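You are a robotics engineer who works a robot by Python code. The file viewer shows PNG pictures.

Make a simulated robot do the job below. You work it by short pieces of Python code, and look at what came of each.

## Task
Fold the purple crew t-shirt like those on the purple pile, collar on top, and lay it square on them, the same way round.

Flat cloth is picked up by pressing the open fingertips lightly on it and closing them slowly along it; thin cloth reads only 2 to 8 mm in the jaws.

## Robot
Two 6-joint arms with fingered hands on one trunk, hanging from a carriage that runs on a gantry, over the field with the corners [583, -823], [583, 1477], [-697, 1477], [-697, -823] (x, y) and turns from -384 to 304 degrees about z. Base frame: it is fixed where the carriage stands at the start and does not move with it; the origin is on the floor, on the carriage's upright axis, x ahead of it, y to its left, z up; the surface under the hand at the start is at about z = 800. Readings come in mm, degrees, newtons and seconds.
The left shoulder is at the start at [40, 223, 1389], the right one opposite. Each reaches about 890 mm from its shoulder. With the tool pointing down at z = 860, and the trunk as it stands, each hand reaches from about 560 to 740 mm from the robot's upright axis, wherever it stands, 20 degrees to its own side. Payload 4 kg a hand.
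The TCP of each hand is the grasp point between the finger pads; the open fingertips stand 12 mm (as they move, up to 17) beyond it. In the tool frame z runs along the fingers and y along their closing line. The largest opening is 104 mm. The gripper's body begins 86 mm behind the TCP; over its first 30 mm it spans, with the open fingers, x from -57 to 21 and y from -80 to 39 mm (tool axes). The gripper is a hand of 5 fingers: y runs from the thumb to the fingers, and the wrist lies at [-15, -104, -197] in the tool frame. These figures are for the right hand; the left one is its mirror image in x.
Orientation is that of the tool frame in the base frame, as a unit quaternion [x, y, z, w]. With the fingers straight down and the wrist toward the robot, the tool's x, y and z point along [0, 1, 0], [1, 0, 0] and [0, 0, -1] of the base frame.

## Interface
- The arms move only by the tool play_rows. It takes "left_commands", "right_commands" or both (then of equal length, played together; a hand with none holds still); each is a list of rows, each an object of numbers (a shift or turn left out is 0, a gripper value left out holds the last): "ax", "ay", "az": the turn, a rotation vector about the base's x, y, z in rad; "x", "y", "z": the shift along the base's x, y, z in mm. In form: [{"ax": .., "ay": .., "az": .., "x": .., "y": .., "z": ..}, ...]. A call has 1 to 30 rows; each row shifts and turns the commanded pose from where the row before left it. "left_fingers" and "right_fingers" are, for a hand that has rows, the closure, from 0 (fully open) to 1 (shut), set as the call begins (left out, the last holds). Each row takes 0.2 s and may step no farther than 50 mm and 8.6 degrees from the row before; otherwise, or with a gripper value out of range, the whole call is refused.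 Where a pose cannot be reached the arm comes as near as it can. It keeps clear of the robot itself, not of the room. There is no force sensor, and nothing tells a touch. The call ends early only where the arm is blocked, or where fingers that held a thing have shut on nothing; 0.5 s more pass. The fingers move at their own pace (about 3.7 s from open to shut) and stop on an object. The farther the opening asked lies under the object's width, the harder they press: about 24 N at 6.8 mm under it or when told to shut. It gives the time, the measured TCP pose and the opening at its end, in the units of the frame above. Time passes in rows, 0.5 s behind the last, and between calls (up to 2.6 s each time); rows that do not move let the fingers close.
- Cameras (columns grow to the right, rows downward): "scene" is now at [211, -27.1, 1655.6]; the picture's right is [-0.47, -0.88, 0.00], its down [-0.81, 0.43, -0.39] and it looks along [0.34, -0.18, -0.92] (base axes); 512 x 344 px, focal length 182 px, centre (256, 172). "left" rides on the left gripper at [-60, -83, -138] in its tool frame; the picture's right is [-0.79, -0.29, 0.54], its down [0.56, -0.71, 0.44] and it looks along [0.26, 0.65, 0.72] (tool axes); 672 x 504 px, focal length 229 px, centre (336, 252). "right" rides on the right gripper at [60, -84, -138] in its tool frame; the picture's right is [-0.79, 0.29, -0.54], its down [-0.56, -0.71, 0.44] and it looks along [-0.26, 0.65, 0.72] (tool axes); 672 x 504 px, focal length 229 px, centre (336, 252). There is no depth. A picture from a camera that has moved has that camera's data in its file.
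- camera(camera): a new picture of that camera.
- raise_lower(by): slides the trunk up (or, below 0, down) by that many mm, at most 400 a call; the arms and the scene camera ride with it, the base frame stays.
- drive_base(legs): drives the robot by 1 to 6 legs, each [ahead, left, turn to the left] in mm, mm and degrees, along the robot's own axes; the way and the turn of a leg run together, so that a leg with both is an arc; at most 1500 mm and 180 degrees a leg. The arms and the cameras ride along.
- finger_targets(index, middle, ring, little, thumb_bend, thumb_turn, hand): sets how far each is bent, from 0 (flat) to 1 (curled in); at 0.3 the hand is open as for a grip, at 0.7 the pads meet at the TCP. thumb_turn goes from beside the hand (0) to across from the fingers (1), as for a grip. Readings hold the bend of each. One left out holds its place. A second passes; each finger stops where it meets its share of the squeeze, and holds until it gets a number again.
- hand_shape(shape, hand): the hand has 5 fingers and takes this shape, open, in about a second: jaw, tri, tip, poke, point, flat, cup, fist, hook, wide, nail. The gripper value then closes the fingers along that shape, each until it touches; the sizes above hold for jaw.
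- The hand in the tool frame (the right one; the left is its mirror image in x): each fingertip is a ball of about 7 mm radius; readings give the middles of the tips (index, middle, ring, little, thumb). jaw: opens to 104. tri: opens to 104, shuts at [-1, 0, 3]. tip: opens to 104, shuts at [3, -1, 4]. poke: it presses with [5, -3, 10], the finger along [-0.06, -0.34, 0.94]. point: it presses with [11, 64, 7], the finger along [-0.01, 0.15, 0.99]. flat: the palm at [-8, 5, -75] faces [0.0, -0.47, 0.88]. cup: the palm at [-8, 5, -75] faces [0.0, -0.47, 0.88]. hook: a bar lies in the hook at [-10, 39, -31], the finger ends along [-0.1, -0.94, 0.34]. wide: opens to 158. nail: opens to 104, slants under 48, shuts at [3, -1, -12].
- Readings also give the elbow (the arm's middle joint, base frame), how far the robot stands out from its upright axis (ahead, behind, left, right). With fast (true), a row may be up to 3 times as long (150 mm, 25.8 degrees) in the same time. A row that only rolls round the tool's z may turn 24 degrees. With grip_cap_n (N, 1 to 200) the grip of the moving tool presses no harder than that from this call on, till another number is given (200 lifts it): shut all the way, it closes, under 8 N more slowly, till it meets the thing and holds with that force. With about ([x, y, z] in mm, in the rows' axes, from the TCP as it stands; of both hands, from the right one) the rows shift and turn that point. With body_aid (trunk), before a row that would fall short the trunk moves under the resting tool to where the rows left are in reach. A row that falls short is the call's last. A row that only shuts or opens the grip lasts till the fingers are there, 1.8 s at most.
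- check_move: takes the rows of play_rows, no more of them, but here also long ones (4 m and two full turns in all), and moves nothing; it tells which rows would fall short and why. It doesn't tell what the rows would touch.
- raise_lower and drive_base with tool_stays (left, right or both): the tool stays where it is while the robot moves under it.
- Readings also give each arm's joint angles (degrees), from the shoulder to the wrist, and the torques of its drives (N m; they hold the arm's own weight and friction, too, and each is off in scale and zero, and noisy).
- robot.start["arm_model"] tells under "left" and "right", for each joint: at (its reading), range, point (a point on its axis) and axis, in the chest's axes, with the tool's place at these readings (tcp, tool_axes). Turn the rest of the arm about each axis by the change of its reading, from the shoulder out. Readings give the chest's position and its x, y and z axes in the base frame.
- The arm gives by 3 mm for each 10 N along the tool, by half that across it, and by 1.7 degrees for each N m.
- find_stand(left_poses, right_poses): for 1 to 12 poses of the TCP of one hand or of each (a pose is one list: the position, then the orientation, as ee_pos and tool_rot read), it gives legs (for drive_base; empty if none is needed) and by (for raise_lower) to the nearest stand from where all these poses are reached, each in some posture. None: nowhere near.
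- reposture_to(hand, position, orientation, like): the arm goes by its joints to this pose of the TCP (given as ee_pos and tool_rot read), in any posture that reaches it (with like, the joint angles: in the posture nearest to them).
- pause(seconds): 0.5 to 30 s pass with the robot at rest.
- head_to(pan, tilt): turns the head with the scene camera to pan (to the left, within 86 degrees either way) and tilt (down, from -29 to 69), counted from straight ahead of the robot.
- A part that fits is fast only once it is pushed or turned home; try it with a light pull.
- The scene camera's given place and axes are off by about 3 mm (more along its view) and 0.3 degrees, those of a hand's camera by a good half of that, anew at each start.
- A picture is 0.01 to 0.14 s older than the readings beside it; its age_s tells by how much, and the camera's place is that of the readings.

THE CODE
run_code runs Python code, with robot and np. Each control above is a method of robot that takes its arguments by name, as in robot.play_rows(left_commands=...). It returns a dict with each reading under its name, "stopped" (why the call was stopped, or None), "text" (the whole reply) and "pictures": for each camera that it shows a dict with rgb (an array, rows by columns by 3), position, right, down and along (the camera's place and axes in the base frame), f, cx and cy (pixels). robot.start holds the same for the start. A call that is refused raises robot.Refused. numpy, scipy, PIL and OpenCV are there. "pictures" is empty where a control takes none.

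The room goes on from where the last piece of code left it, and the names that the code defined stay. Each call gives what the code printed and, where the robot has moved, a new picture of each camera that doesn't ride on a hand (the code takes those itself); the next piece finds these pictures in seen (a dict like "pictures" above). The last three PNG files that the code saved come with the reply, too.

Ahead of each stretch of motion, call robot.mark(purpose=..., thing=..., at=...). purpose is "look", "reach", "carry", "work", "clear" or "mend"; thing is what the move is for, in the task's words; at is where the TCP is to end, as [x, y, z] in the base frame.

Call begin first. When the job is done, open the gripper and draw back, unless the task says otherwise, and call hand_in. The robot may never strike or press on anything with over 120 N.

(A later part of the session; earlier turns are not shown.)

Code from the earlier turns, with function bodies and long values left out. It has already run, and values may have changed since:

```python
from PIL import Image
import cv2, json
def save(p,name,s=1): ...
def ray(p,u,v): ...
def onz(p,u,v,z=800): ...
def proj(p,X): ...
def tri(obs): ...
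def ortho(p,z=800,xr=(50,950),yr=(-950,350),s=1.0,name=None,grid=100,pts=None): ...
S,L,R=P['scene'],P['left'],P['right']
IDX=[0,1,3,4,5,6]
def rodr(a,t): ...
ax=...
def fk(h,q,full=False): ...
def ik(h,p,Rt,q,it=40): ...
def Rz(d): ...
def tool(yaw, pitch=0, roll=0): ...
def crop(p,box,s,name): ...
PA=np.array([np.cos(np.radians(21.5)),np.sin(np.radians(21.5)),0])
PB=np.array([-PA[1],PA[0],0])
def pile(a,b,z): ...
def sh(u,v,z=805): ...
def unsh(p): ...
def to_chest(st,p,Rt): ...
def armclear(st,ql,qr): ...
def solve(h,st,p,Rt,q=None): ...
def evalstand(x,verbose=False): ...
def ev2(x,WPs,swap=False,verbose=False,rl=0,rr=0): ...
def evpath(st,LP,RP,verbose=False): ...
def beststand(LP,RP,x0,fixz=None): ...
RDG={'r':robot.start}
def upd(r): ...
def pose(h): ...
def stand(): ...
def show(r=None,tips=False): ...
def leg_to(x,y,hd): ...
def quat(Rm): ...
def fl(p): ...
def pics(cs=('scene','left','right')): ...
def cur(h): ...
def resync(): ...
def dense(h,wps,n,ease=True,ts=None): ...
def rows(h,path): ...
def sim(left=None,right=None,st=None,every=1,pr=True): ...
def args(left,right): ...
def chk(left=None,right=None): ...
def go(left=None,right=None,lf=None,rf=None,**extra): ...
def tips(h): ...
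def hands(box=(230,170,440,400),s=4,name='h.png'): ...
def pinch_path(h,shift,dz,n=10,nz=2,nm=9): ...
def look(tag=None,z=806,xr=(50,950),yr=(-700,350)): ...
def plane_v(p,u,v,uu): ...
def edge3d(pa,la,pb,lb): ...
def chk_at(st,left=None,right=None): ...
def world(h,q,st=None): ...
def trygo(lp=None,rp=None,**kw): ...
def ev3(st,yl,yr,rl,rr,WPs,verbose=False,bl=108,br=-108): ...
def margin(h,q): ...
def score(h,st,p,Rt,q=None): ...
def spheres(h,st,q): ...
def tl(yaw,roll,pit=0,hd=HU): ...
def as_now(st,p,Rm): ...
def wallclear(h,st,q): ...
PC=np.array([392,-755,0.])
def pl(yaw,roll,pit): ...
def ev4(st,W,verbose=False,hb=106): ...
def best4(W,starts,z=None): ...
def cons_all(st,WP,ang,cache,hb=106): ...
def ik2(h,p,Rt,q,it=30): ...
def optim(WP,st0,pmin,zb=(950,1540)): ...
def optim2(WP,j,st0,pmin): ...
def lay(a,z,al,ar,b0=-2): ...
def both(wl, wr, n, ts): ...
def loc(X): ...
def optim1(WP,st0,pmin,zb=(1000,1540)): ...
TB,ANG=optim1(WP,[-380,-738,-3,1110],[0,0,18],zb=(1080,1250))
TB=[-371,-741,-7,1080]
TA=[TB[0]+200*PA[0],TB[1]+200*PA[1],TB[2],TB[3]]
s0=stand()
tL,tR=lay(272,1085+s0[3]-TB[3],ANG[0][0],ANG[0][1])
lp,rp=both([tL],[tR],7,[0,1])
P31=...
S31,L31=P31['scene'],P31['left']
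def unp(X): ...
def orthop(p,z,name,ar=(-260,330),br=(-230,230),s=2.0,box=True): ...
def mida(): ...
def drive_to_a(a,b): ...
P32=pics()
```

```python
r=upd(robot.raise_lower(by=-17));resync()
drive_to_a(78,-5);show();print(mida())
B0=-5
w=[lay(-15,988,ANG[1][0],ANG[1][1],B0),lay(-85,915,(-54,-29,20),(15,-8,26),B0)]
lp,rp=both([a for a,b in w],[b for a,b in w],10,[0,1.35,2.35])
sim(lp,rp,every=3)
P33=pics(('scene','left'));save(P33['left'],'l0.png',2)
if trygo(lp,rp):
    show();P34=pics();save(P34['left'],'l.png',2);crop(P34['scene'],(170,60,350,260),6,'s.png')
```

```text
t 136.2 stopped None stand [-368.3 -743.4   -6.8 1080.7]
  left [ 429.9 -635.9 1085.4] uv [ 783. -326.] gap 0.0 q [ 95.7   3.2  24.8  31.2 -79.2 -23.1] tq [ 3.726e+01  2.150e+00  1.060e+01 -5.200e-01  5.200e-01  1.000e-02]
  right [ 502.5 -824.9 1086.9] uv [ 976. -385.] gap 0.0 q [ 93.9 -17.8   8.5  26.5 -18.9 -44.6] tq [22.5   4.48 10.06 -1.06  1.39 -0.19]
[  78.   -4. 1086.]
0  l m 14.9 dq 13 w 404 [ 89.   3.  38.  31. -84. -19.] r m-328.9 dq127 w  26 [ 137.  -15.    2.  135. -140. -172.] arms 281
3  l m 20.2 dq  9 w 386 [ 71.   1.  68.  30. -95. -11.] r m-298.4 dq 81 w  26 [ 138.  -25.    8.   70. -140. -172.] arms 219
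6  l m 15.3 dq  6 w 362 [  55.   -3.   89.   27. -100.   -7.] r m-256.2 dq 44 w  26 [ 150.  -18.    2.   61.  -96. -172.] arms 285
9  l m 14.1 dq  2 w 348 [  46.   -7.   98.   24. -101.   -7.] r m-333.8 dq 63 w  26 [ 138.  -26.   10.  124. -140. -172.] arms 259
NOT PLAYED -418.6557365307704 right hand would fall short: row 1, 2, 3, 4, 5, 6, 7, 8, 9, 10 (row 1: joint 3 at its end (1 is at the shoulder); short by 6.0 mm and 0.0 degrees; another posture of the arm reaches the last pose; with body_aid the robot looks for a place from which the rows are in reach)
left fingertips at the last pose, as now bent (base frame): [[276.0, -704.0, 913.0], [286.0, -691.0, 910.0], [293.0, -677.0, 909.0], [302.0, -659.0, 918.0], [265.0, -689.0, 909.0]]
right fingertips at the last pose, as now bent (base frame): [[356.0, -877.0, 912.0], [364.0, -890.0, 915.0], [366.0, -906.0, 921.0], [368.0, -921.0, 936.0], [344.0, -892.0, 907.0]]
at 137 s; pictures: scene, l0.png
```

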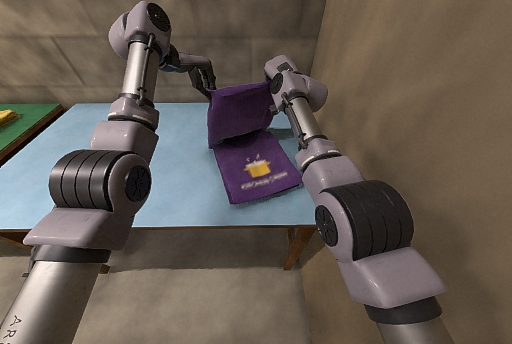

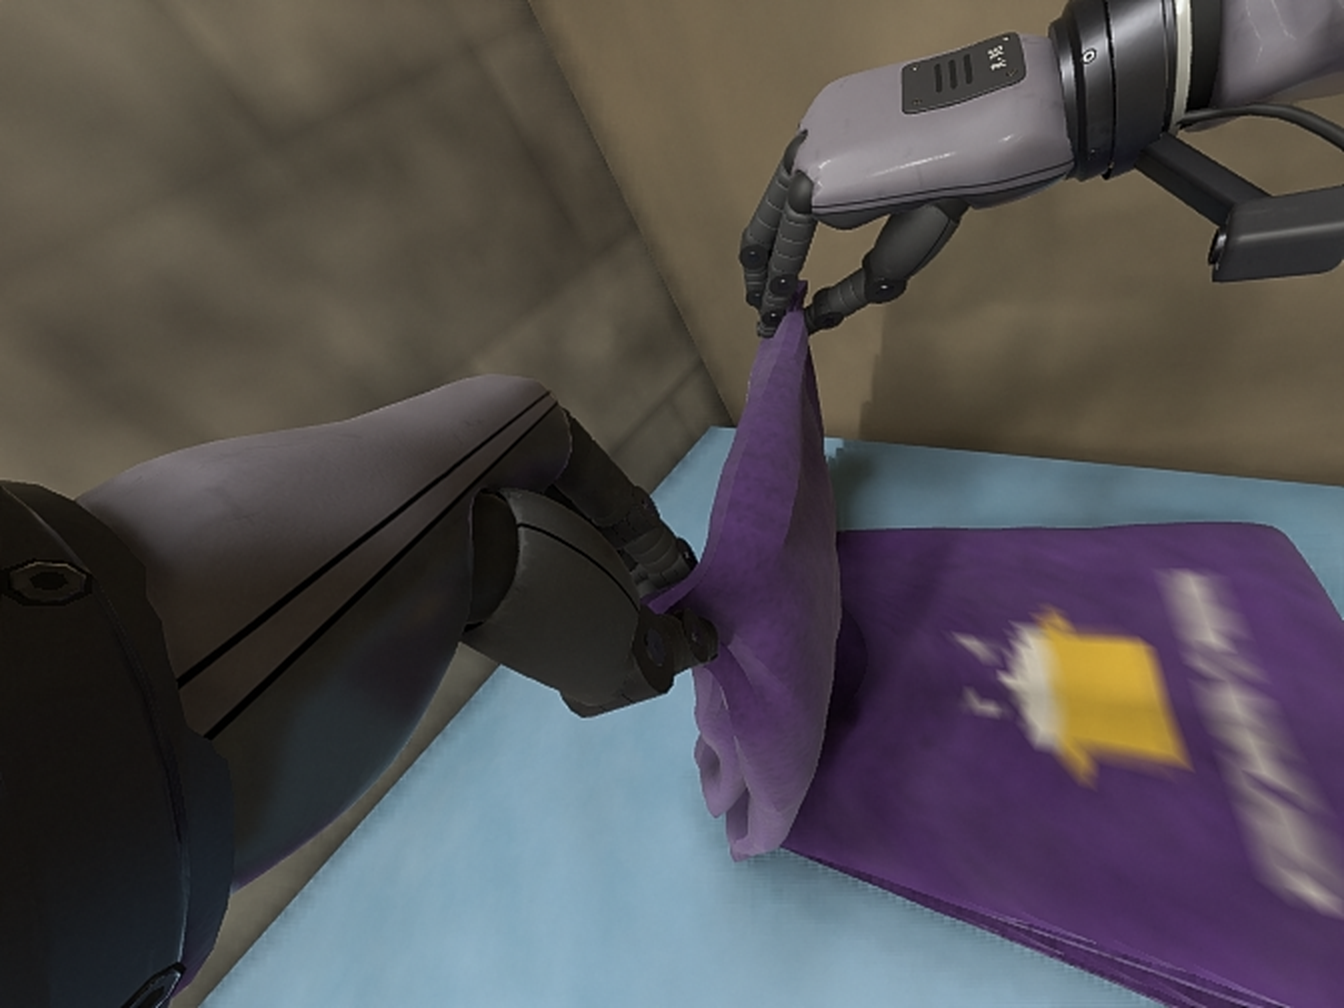

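```python
q0=np.array(RDG['r']['right_joint angles'])[IDX]
for j4 in (2,5,8,11,14,17,20,25,30,35):
    q=q0.copy();q[2]=j4;p,Ro,pts,axs=fk('right',q,True);print(j4,np.linalg.norm(pts[4]-pts[1]).round(1),end='; ')
print()
pr,Rr=pose('right');s0=stand()
for d in (0,3,6,10):
    pc,Rc=to_chest(s0,pr-d*np.array([1,0,0.]),Rr);q,e=ik2('right',pc,Rc,np.array([80,-18,35,15,-28,-36.]));print(d,q.round(1),round(e,2))
for step in ([-20,0,0],[-40,0,-20],[-30,-12,-35],[3,0,0]):
    t=robot.check_move(right_commands=[dict(x=step[0],y=step[1],z=step[2]),dict(x=-20,y=0,z=-10)])['text'];print(step,t.split('\n')[0])
```

```text
2 657.5; 5 659.3; 8 660.7; 11 661.6; 14 662.1; 17 662.1; 20 661.7; 25 660.0; 30 657.0; 35 652.9; 
0 [ 88.6 -18.2  18.4  19.9 -23.3 -39.3] 0.0
3 [ 85.3 -18.5  24.8  16.8 -26.4 -37.2] 0.0
6 [ 83.2 -18.8  28.8  15.2 -28.4 -36.2] 0.0
10 [ 81.1 -19.   32.9  13.7 -30.4 -35.3] 0.0
[-20, 0, 0] right hand would fall short: row 1, 2 (row 1: joint 3 at its end (1 is at the shoulder); short by 17.0 mm and 0.0 degrees; another posture of the arm reaches the last pose; with body_aid the robot looks for a place from which the rows are in reach)
[-40, 0, -20] right hand would fall short: row 1, 2 (row 1: joint 3 at its end (1 is at the shoulder); short by 41.0 mm and 0.0 degrees; another posture of the arm reaches the last pose; with body_aid the robot looks for a place from which the rows are in reach)
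[-30, -12, -35] right hand would fall short: row 1, 2 (row 1: joint 3 at its end (1 is at the shoulder); short by 42.0 mm and 0.0 degrees; another posture of the arm reaches the last pose; with body_aid the robot looks for a place from which the rows are in reach)
[3, 0, 0] every row is in reach
at 137 s; pictures: scene
```

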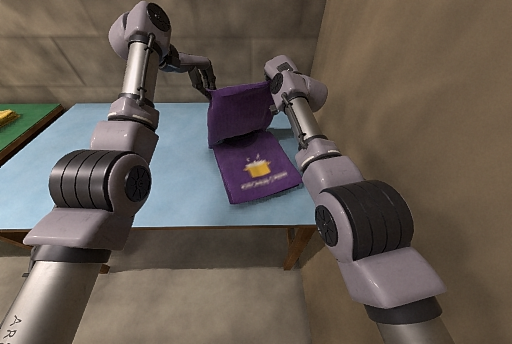

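```python
lp0,rp0=both([a for a,b in w],[b for a,b in w],10,[0,1.35,2.35])
lp=[(cur('left')[0]+[3,0,0],cur('left')[1])]+lp0;rp=[(cur('right')[0]+[3,0,0],cur('right')[1])]+rp0
t=robot.check_move(**args(lp,rp))['text'];print(t)
q=np.array([80,-18,35,15,-28,-36.])
for p_,R_ in rp0:
    m,q=score('right',stand(),p_,R_,q);print(round(m,1),q.round(0),round(wallclear('right',stand(),q)))
if 'every row is in reach' in t:
    go(lp,rp);show();P34=pics();save(P34['left'],'l.png',2);crop(P34['scene'],(170,60,350,260),6,'s.png')
```

```text
left hand would fall short: row 2, 3, 4, 5, 6, 7, 8, 9, 10, 11 (row 2: joint 3 at its end (1 is at the shoulder); short by 7.0 mm and 0.0 degrees; another posture of the arm reaches the last pose; with body_aid the robot looks for a place from which the rows are in reach)
left fingertips at the last pose, as now bent (base frame): [[276.0, -704.0, 913.0], [286.0, -691.0, 910.0], [293.0, -677.0, 909.0], [302.0, -659.0, 918.0], [265.0, -689.0, 909.0]]
right fingertips at the last pose, as now bent (base frame): [[356.0, -877.0, 912.0], [364.0, -890.0, 915.0], [366.0, -906.0, 921.0], [368.0, -921.0, 936.0], [344.0, -892.0, 907.0]]
9.1 [ 82. -18.  30.  15. -30. -36.] 26
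8.9 [ 77. -19.  39.  13. -37. -35.] 26
9.0 [ 73. -19.  47.  12. -44. -35.] 26
9.1 [ 68. -18.  55.  11. -50. -35.] 26
9.4 [ 64. -18.  61.  11. -57. -35.] 26
9.8 [ 60. -18.  67.  11. -62. -35.] 26
9.2 [ 56. -18.  73.  11. -66. -36.] 26
8.9 [ 53. -18.  77.  11. -69. -37.] 26
8.7 [ 51. -17.  80.  11. -71. -37.] 26
8.7 [ 49. -17.  82.  11. -72. -37.] 26
at 137 s; pictures: scene
```

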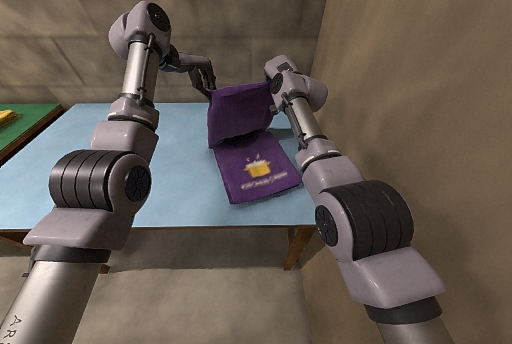

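```python
import inspect
print(w)
print(cur('left'),cur('right'))
lp0,rp0=both([a for a,b in w],[b for a,b in w],10,[0,1.35,2.35])
lp=[cur('left')]+lp0
rp=[(cur('right')[0]+np.array([3,0,0]),cur('right')[1])]+rp0
r=robot.check_move(**args(lp,rp))
print(r['text'])
```

```text
[((array([ 342.49311749, -670.24701431,  988.        ]), array([[ 0.58644648,  0.80852253,  0.04870156],
       [ 0.78354273, -0.55103484, -0.28709127],
       [-0.20528351,  0.20652342, -0.95666439]])), (array([ 417.25936774, -860.05219817,  988.        ]), array([[-0.4567917 ,  0.67255419,  0.58224754],
       [ 0.84416655,  0.53416707,  0.04525904],
       [-0.28057831,  0.51218785, -0.81175083]]))), ((array([ 277.36388773, -695.90210018,  915.        ]), array([[ 0.58450652,  0.8104102 ,  0.03984265],
       [ 0.78277856, -0.55029127, -0.29058089],
       [-0.21356465,  0.2010344 , -0.95602056]])), (array([ 352.13013798, -885.70728405,  915.        ]), array([[-0.50813552,  0.71290162,  0.48329036],
       [ 0.82790054,  0.55899456,  0.04588866],
       [-0.23744258,  0.42343401, -0.87425663]])))]
(array([ 429.9, -635.9, 1085.4]), array([[ 0.59381986,  0.7994508 ,  0.09086469],
       [ 0.78751404, -0.55434489, -0.26930167],
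       [-0.16492305,  0.2314739 , -0.95875973]])) (array([ 502.5, -824.9, 1086.9]), array([[-0.33681894,  0.53703791,  0.77339724],
       [ 0.87843296,  0.47494329,  0.05276759],
       [-0.33898163,  0.69715075, -0.63172169]]))
every row is in reach
left fingertips at the last pose, as now bent (base frame): [[276.0, -704.0, 913.0], [286.0, -691.0, 910.0], [293.0, -677.0, 909.0], [302.0, -659.0, 918.0], [265.0, -689.0, 909.0]]
right fingertips at the last pose, as now bent (base frame): [[356.0, -877.0, 912.0], [364.0, -890.0, 915.0], [366.0, -906.0, 921.0], [368.0, -921.0, 936.0], [344.0, -892.0, 907.0]]
at 137 s; pictures: scene
```

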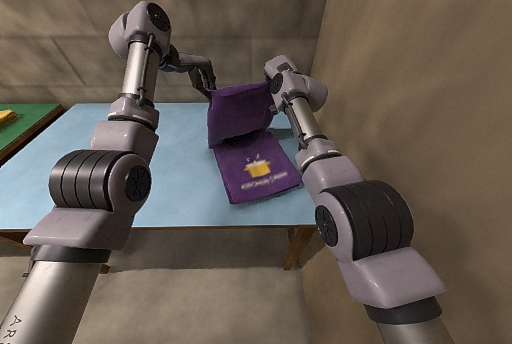

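```python
robot.mark(purpose='carry',thing='purple crew t-shirt',at=[float(x) for x in (lp[-1][0]+rp[-1][0])/2])
r=go(lp,rp)
show()
P=pics()
save(P['left'],'l.png',1.5);save(P['right'],'r.png',1.5)
orthop(P['scene'],830,'o.png',s=2.0);
```

```text
left err [-1.   0.3 -0.5] [ 0.3 -0.3  0.1] gap 0.0
right err [-1.4 -0.1  1.2] [ 0.2 -0.6 -0.1] gap 0.0
t 139.6 stopped None stand [-368.7 -743.6   -6.8 1079.9]
  left [ 276.4 -695.6  914.5] uv [ 735. -484.] gap 0.0 q [  45.9   -6.8   98.6   23.2 -100.9   -7.5] tq [28.39 -0.52  8.43 -0.32  0.27  0.03]
  right [ 350.7 -885.8  916.2] uv [ 931. -543.] gap 0.0 q [ 48.6 -17.3  82.5  11.4 -72.  -37.3] tq [18.29 -0.31  8.7  -0.8   1.08 -0.24]
at 141 s; pictures: scene, l.png, r.png, o.png
```

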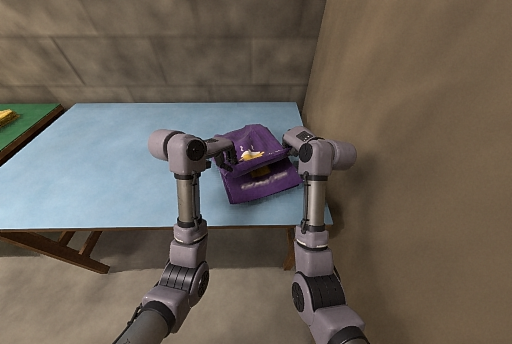

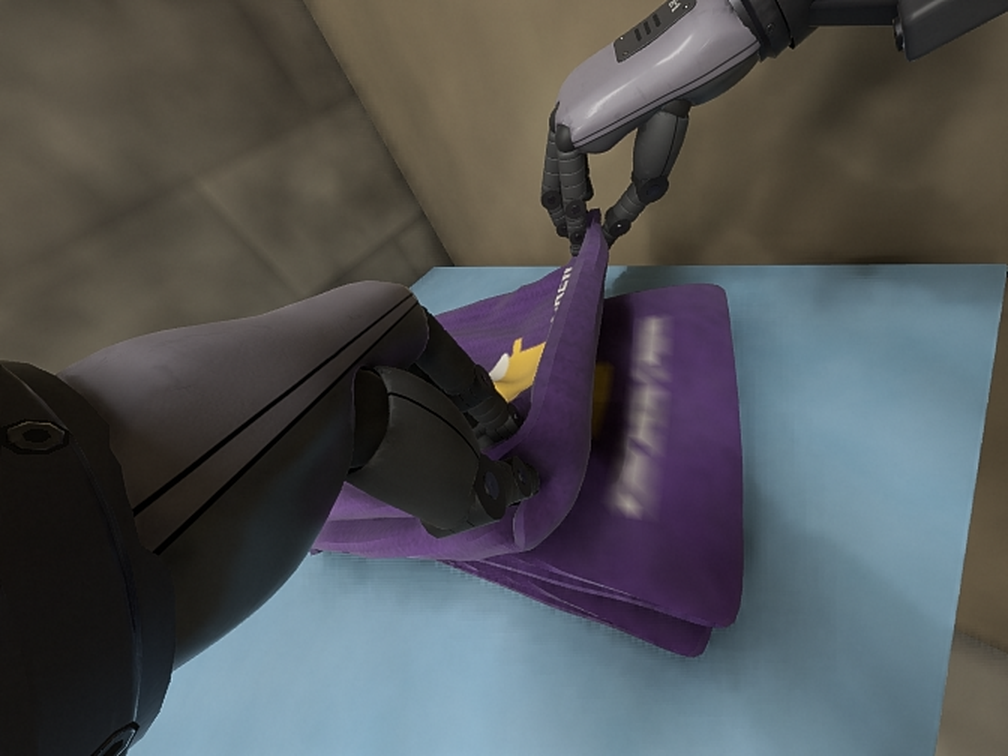

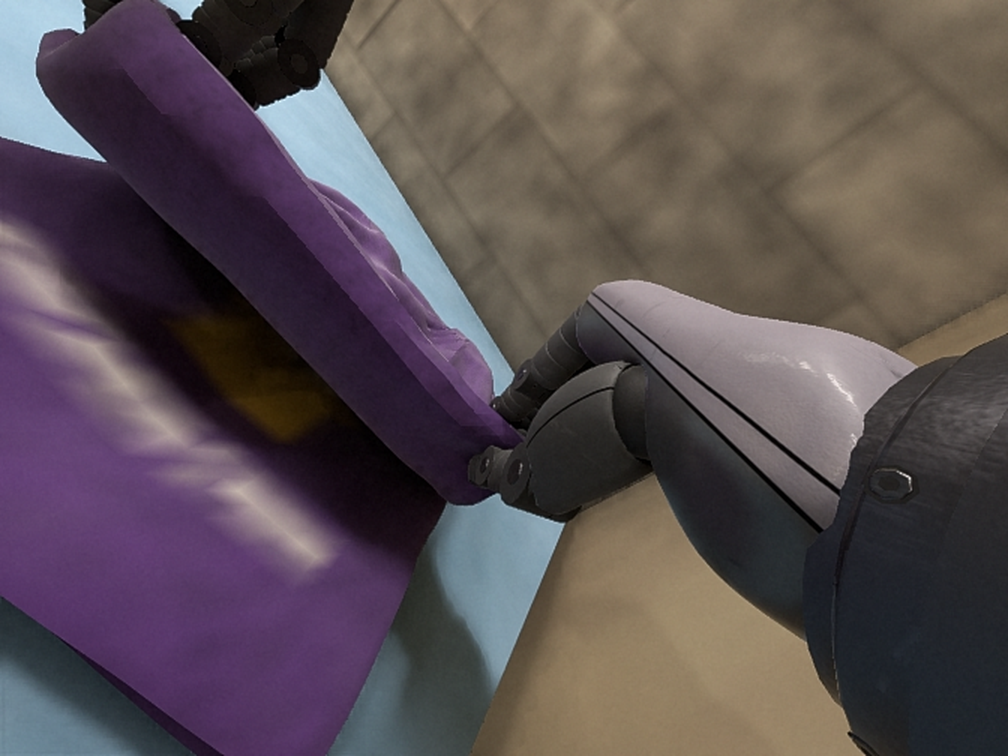

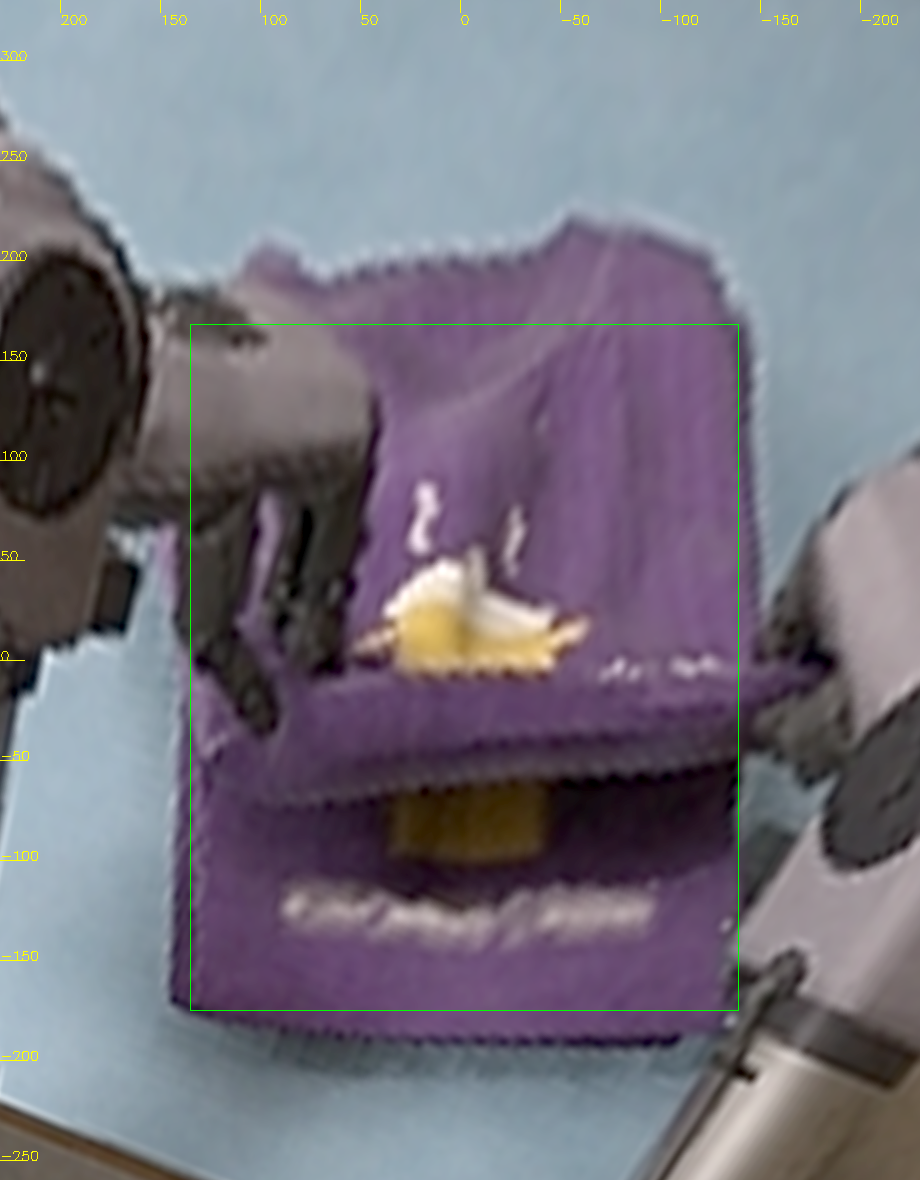

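```python
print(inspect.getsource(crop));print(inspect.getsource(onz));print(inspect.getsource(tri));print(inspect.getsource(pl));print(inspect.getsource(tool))
print(unp(P['scene']['position']),unp(P['left']['position']),unp(P['right']['position']))
crop(P['scene'],(200,110,320,215),8,'c.png')
crop(P['left'],(180,120,520,450),3,'l.png')
crop(P['right'],(0,0,400,400),2.5,'r.png')
for h in ('left','right'): print(h,[unp(np.array(t)).round(0) for t in tips(h)])
```

```text
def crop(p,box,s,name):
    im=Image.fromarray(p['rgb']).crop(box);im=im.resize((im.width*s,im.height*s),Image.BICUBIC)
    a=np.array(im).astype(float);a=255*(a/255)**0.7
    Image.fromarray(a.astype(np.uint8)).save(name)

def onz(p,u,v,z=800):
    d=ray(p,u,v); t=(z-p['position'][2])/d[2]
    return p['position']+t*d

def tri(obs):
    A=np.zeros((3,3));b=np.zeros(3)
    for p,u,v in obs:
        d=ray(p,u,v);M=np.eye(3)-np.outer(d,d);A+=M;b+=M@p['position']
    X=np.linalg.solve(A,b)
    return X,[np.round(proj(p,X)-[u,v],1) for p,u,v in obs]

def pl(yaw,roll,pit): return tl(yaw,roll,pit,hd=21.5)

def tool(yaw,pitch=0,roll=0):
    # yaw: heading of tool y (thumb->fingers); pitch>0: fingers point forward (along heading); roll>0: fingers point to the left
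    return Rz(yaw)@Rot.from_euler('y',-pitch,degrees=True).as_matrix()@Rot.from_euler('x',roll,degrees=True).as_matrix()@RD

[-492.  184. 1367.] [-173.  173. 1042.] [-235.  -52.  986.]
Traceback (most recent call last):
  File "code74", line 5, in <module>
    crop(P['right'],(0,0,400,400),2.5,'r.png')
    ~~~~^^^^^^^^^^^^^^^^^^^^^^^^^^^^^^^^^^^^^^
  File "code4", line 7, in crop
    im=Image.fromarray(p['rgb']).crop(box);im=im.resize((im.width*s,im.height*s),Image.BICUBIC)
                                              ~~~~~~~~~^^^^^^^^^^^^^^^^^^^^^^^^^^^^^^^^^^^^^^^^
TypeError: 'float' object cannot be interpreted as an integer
at 141 s; pictures: c.png, l.png
```

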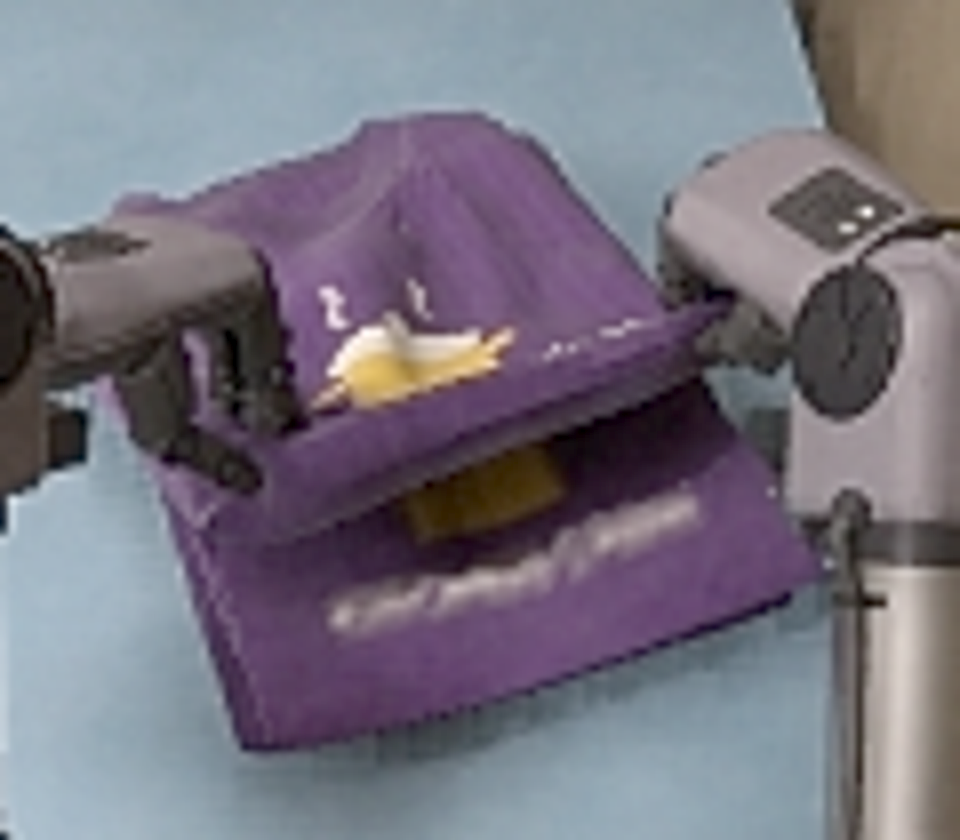

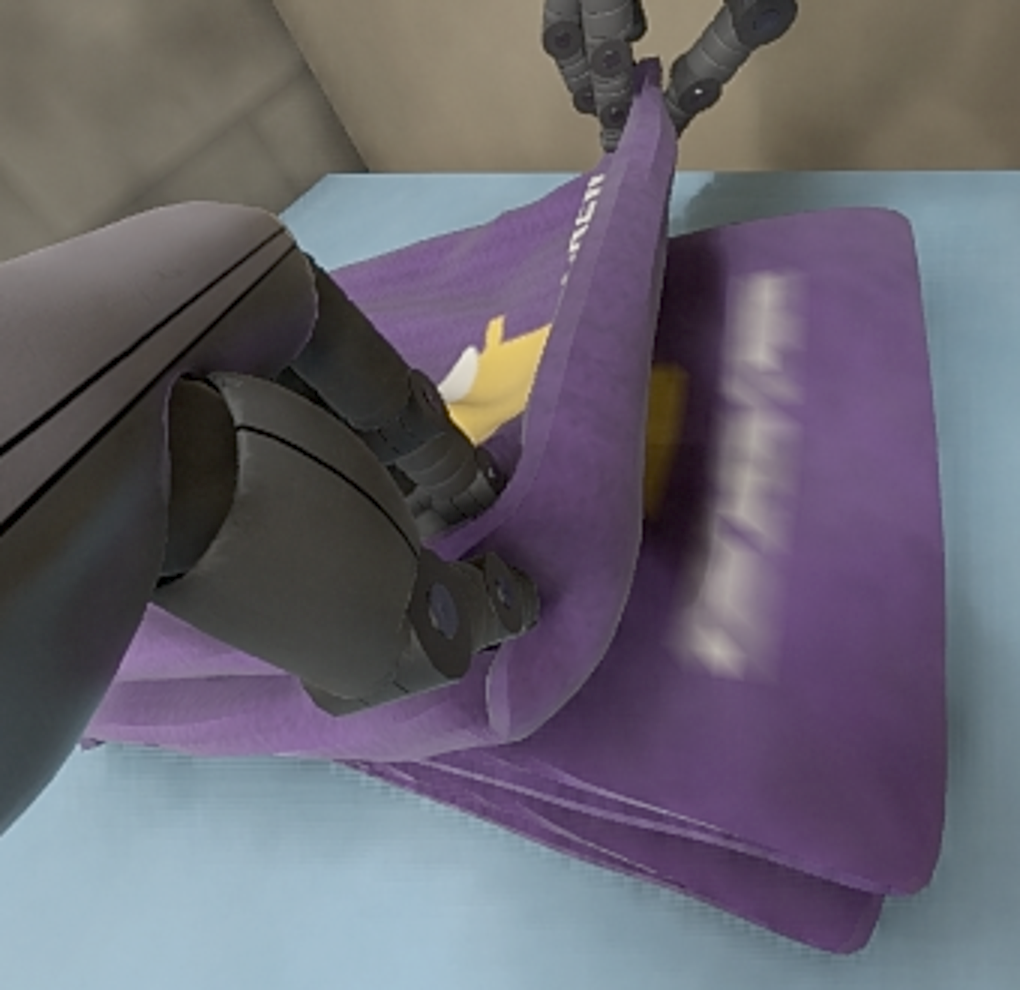

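```python
crop(P['right'],(0,0,400,400),3,'r.png')
for h in ('left','right'): print(h,[unp(np.array(t)).round(0) for t in tips(h)])
def mark(p,pts,box,s,name):
    im=Image.fromarray(p['rgb']).crop(box);im=im.resize((im.width*s,im.height*s),Image.BICUBIC)
    a=(255*(np.array(im)/255.)**0.7).astype(np.uint8).copy()
    for i,X in enumerate(pts):
        u,v=proj(p,np.array(X));c=(int((u-box[0])*s),int((v-box[1])*s));cv2.circle(a,c,4,(0,255,0),-1);cv2.putText(a,str(i),(c[0]+5,c[1]),0,0.5,(0,255,255),1)
    Image.fromarray(a).save(name)
pts=list(tips('left'))+list(tips('right'))
mark(P['right'],pts,(0,0,400,400),3,'r.png')
mark(P['left'],pts,(180,120,520,450),3,'l.png')
mark(P['scene'],pts,(200,110,320,215),8,'c.png')
```

```text
left [array([-88.,  89., 912.]), array([-76.,  99., 909.]), array([-64., 109., 908.]), array([-49., 123., 918.]), array([-94., 108., 909.])]
right [array([ -80., -100.,  912.]), array([ -77., -115.,  917.]), array([ -81., -131.,  923.]), array([ -84., -146.,  937.]), array([ -96., -109.,  909.])]
at 141 s; pictures: r.png, l.png, c.png
```

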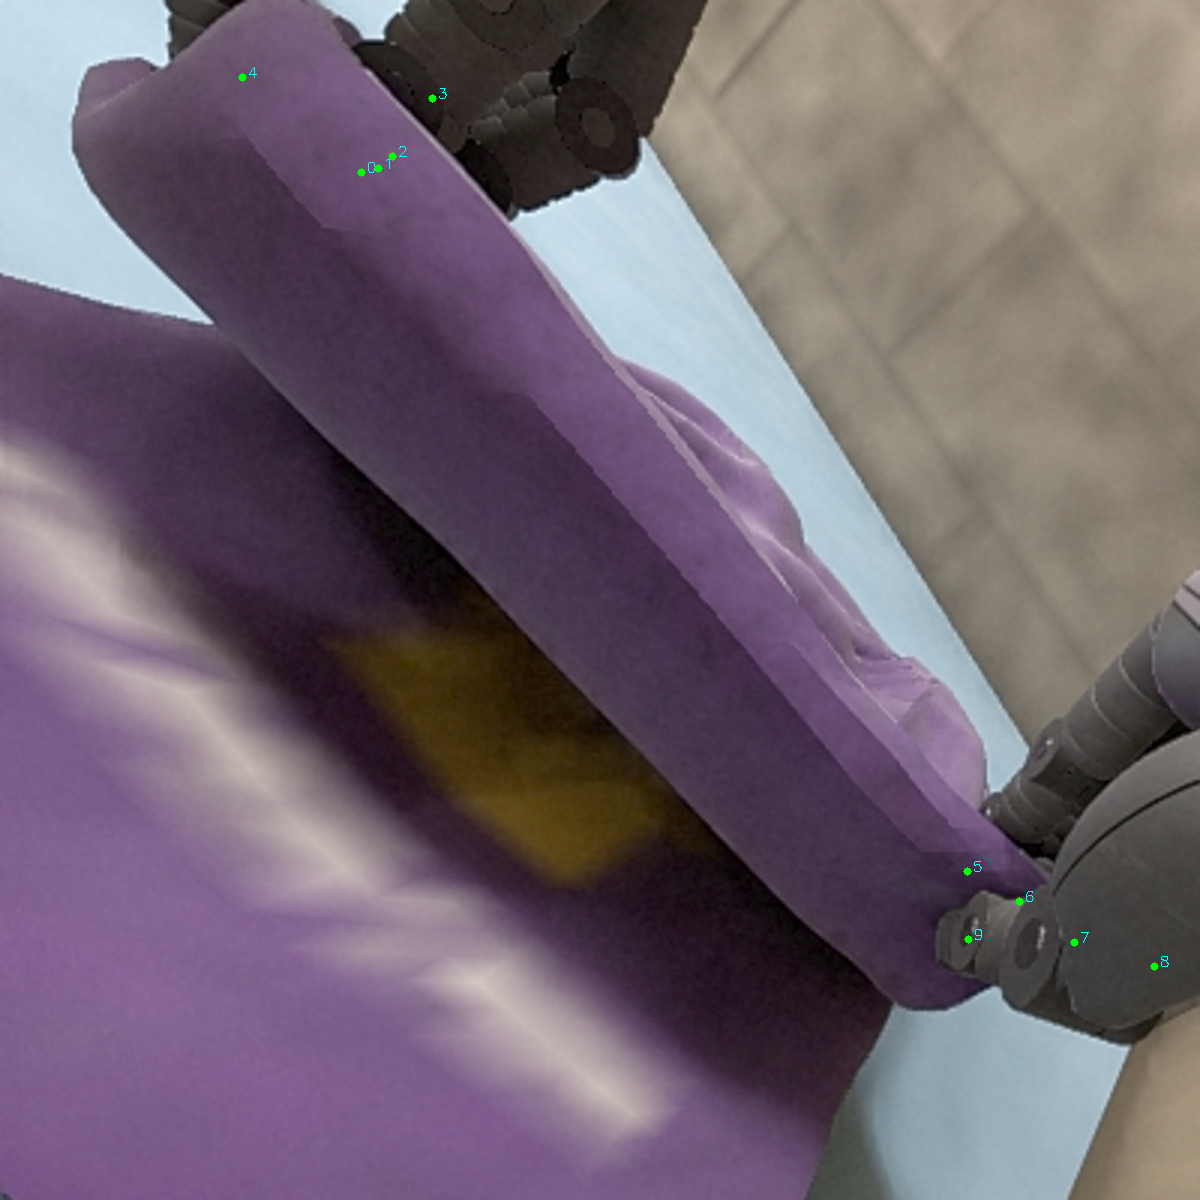

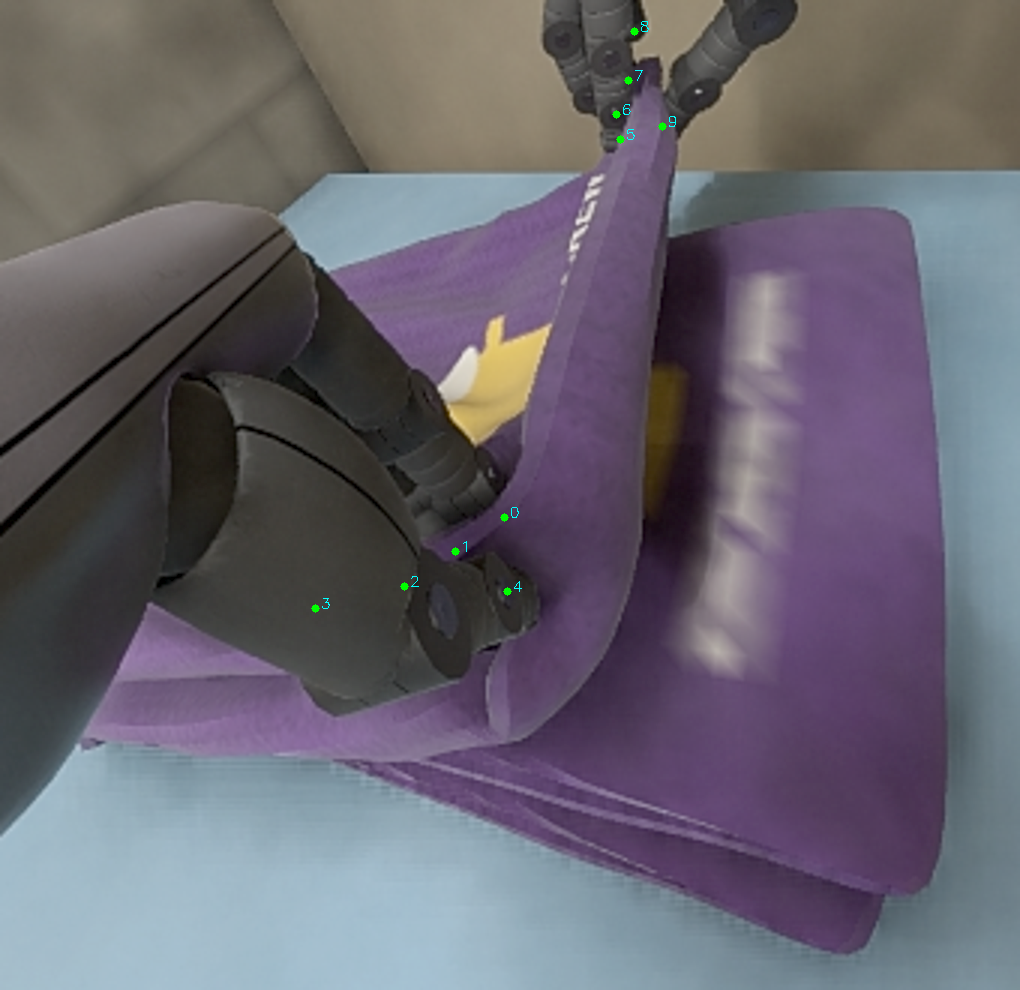

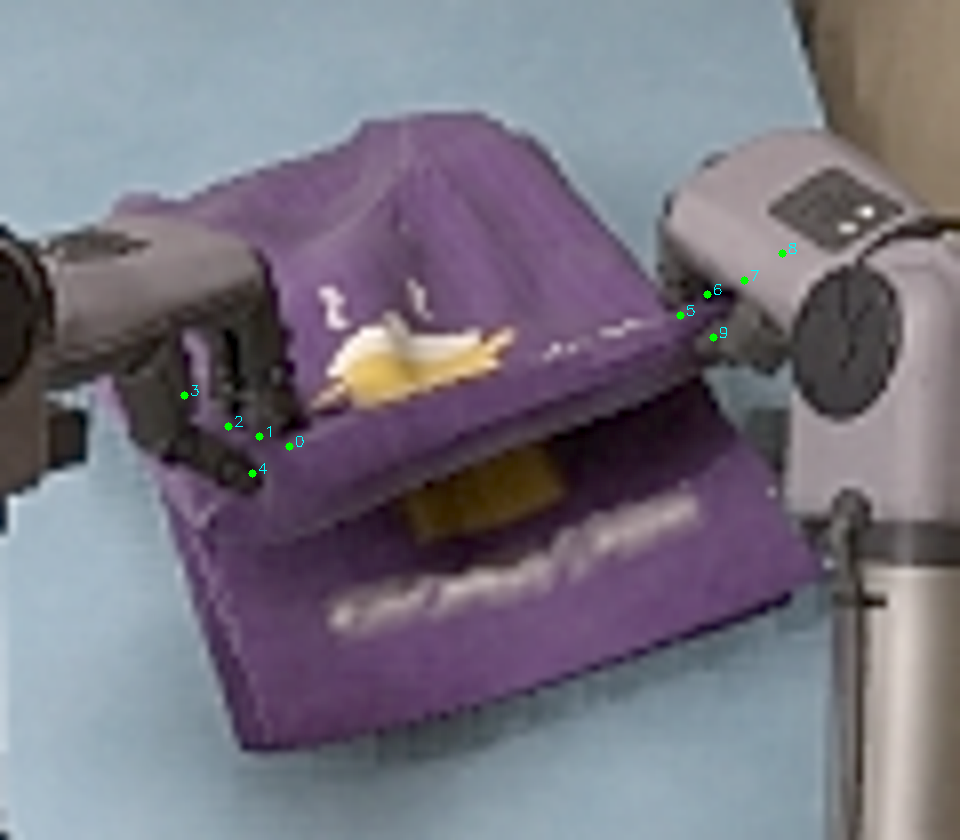

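```python
L,R_,S=P['left'],P['right'],P['scene']
lc=lambda x,y:(180+x/3,120+y/3); rc=lambda x,y:(x/3,y/3); sc=lambda x,y:(200+x/8,110+y/8)
for name,obs in [('left corner',[(L,*lc(510,738)),(R_,*rc(78,115)),(S,*sc(212,538))]),
                 ('left corner top',[(L,*lc(495,660)),(R_,*rc(150,62))]),
                ]:
    X,e=tri(obs);print(name,unp(X),e)
# silhouette of lower edge: intersect rays with planes b=const, in (a,z)
def az_line(p,pts,b):
    # plane through camera and the image polyline near b: returns ray in the (a,z) plane at given b
    out=[]
    for (u,v) in pts:
        d=ray(p,u,v);o=p['position']
        t=(b-((o-PC)@PB))/(d@PB) if abs(d@PB)>1e-6 else -1
        if t>0: X=o+t*d; out.append(((X-PC)@PA,X[2]))
    return np.array(out)
import matplotlib
matplotlib.use('Agg')
import matplotlib.pyplot as plt
def dens(pts,n=40):
    pts=np.array(pts,float);t=np.linspace(0,len(pts)-1,n*len(pts));return np.c_[np.interp(t,range(len(pts)),pts[:,0]),np.interp(t,range(len(pts)),pts[:,1])]
Llow=[lc(*q) for q in [(520,740),(570,700),(610,650),(635,570),(642,520),(655,370),(668,240),(676,150)]]
Lrid=[lc(*q) for q in [(440,545),(490,510),(520,470),(528,400),(570,275),(610,155)]]
Rlow=[rc(*q) for q in [(75,150),(120,225),(240,345),(450,555),(680,800),(800,915),(895,1002)]]
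Rrid=[rc(*q) for q in [(355,50),(440,145),(520,225),(615,360),(760,555),(900,730),(985,815),(1045,880)]]
Slow=[sc(*q) for q in [(215,540),(280,545),(400,490),(550,430),(700,375)]]
Srid=[sc(*q) for q in [(290,432),(350,410),(480,375),(600,345),(680,315)]]
fig,ax=plt.subplots(1,3,figsize=(15,6))
for k,b in enumerate((70,0,-70)):
    for p,pts,c,ls in ((L,Llow,'r','-'),(L,Lrid,'r','--'),(R_,Rlow,'g','-'),(R_,Rrid,'g','--'),(S,Slow,'b','-'),(S,Srid,'b','--')):
        A=az_line(p,dens(pts),b)
        if len(A): ax[k].plot(A[:,0],A[:,1],c+ls)
    ax[k].set_xlim(-150,-50);ax[k].set_ylim(850,950);ax[k].set_aspect('equal');ax[k].grid();ax[k].set_title(str(b))
plt.tight_layout();plt.savefig('pl.png',dpi=80)
```

```text
left corner [-91. 130. 875.] [array([3.7, 0.8]), array([3.6, 2. ]), array([-0.5, -0.4])]
left corner top [-92. 121. 897.] [array([2.5, 2.2]), array([6. , 1.4])]
Traceback (most recent call last):
  File "code76", line 16, in <module>
    import matplotlib
ModuleNotFoundError: No module named 'matplotlib'
at 141 s; pictures: none, as the robot has not moved
```

```python
def dens(pts,n=40):
    pts=np.array(pts,float);t=np.linspace(0,len(pts)-1,n*len(pts));return np.c_[np.interp(t,range(len(pts)),pts[:,0]),np.interp(t,range(len(pts)),pts[:,1])]
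Llow=[lc(*q) for q in [(520,740),(570,700),(610,650),(635,570),(642,520),(655,370),(668,240),(676,150)]]
Lrid=[lc(*q) for q in [(440,545),(490,510),(520,470),(528,400),(570,275),(610,155)]]
Rlow=[rc(*q) for q in [(75,150),(120,225),(240,345),(450,555),(680,800),(800,915),(895,1002)]]
Rrid=[rc(*q) for q in [(355,50),(440,145),(520,225),(615,360),(760,555),(900,730),(985,815),(1045,880)]]
Slow=[sc(*q) for q in [(215,540),(280,545),(400,490),(550,430),(700,375)]]
Srid=[sc(*q) for q in [(290,432),(350,410),(480,375),(600,345),(680,315)]]
ims=[]
for b in (70,0,-80):
    im=np.full((500,500,3),255,np.uint8);px=lambda a,z:(int((a+150)*5),int((950-z)*5))
    for a in range(-150,-49,10): cv2.line(im,px(a,850),px(a,950),(220,220,220),1);cv2.putText(im,str(a),px(a,852),0,0.35,(0,0,0),1)
    for z in range(850,951,10): cv2.line(im,px(-150,z),px(-50,z),(220,220,220),1);cv2.putText(im,str(z),px(-150,z),0,0.35,(0,0,0),1)
    for p,pts,c,t in ((L,Llow,(255,0,0),2),(L,Lrid,(255,0,0),1),(R_,Rlow,(0,160,0),2),(R_,Rrid,(0,160,0),1),(S,Slow,(0,0,255),2),(S,Srid,(0,0,255),1)):
        A=az_line(p,dens(pts),b);A=A[(abs(A[:,0]+100)<200)&(abs(A[:,1]-900)<200)] if len(A) else A
        for q0,q1 in zip(A[:-1],A[1:]): cv2.line(im,px(*q0),px(*q1),c,t)
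    cv2.putText(im,'b=%d'%b,(300,20),0,0.6,(0,0,0),1);ims.append(im)
Image.fromarray(np.hstack(ims)).save('pl.png')
```

```text
at 141 s; pictures: pl.png
```

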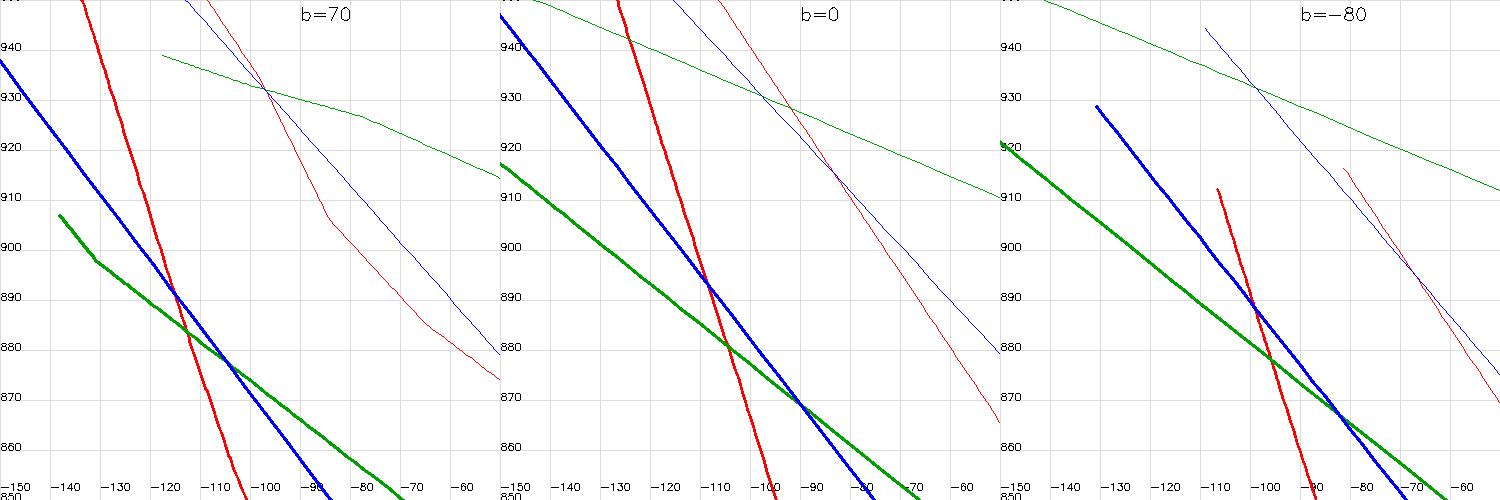

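```python
X,e=tri([(R_,*rc(935,680)),(S,*sc(410,118))]);print('collar seam right',unp(X),e)
for z in (815,830,845):
    print(z,'scene: R tip',unp(onz(S,*sc(370,122),z)),'seam',unp(onz(S,*sc(410,118),z)),'R shoulder',unp(onz(S,*sc(520,140),z)),'L tip',unp(onz(S,*sc(135,197),z)),'neck front',unp(onz(S,*sc(310,255),z)),'back mid',unp(onz(S,*sc(260,175),z)))
    print('   left cam corner',unp(onz(L,*lc(82,745),z)))
crop(P['right'],(180,100,350,300),6,'r.png')
crop(P['left'],(150,280,420,430),4,'l.png')
```

```text
collar seam right [176. -66. 857.] [array([1.4, 0.3]), array([-0.3,  0.4])]
815 scene: R tip [239. -65. 815.] seam [234. -90. 815.] R shoulder [ 186. -144.  815.] L tip [223.  91. 815.] neck front [134.  11. 815.] back mid [215.  16. 815.]
   left cam corner [151. 162. 815.]
830 scene: R tip [220. -58. 830.] seam [214. -82. 830.] R shoulder [ 168. -135.  830.] L tip [204.  93. 830.] neck front [117.  16. 830.] back mid [196.  20. 830.]
   left cam corner [130. 163. 830.]
845 scene: R tip [200. -51. 845.] seam [194. -75. 845.] R shoulder [ 150. -127.  845.] L tip [184.  96. 845.] neck front [100.  21. 845.] back mid [176.  25. 845.]
   left cam corner [108. 163. 845.]
at 141 s; pictures: r.png, l.png
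```

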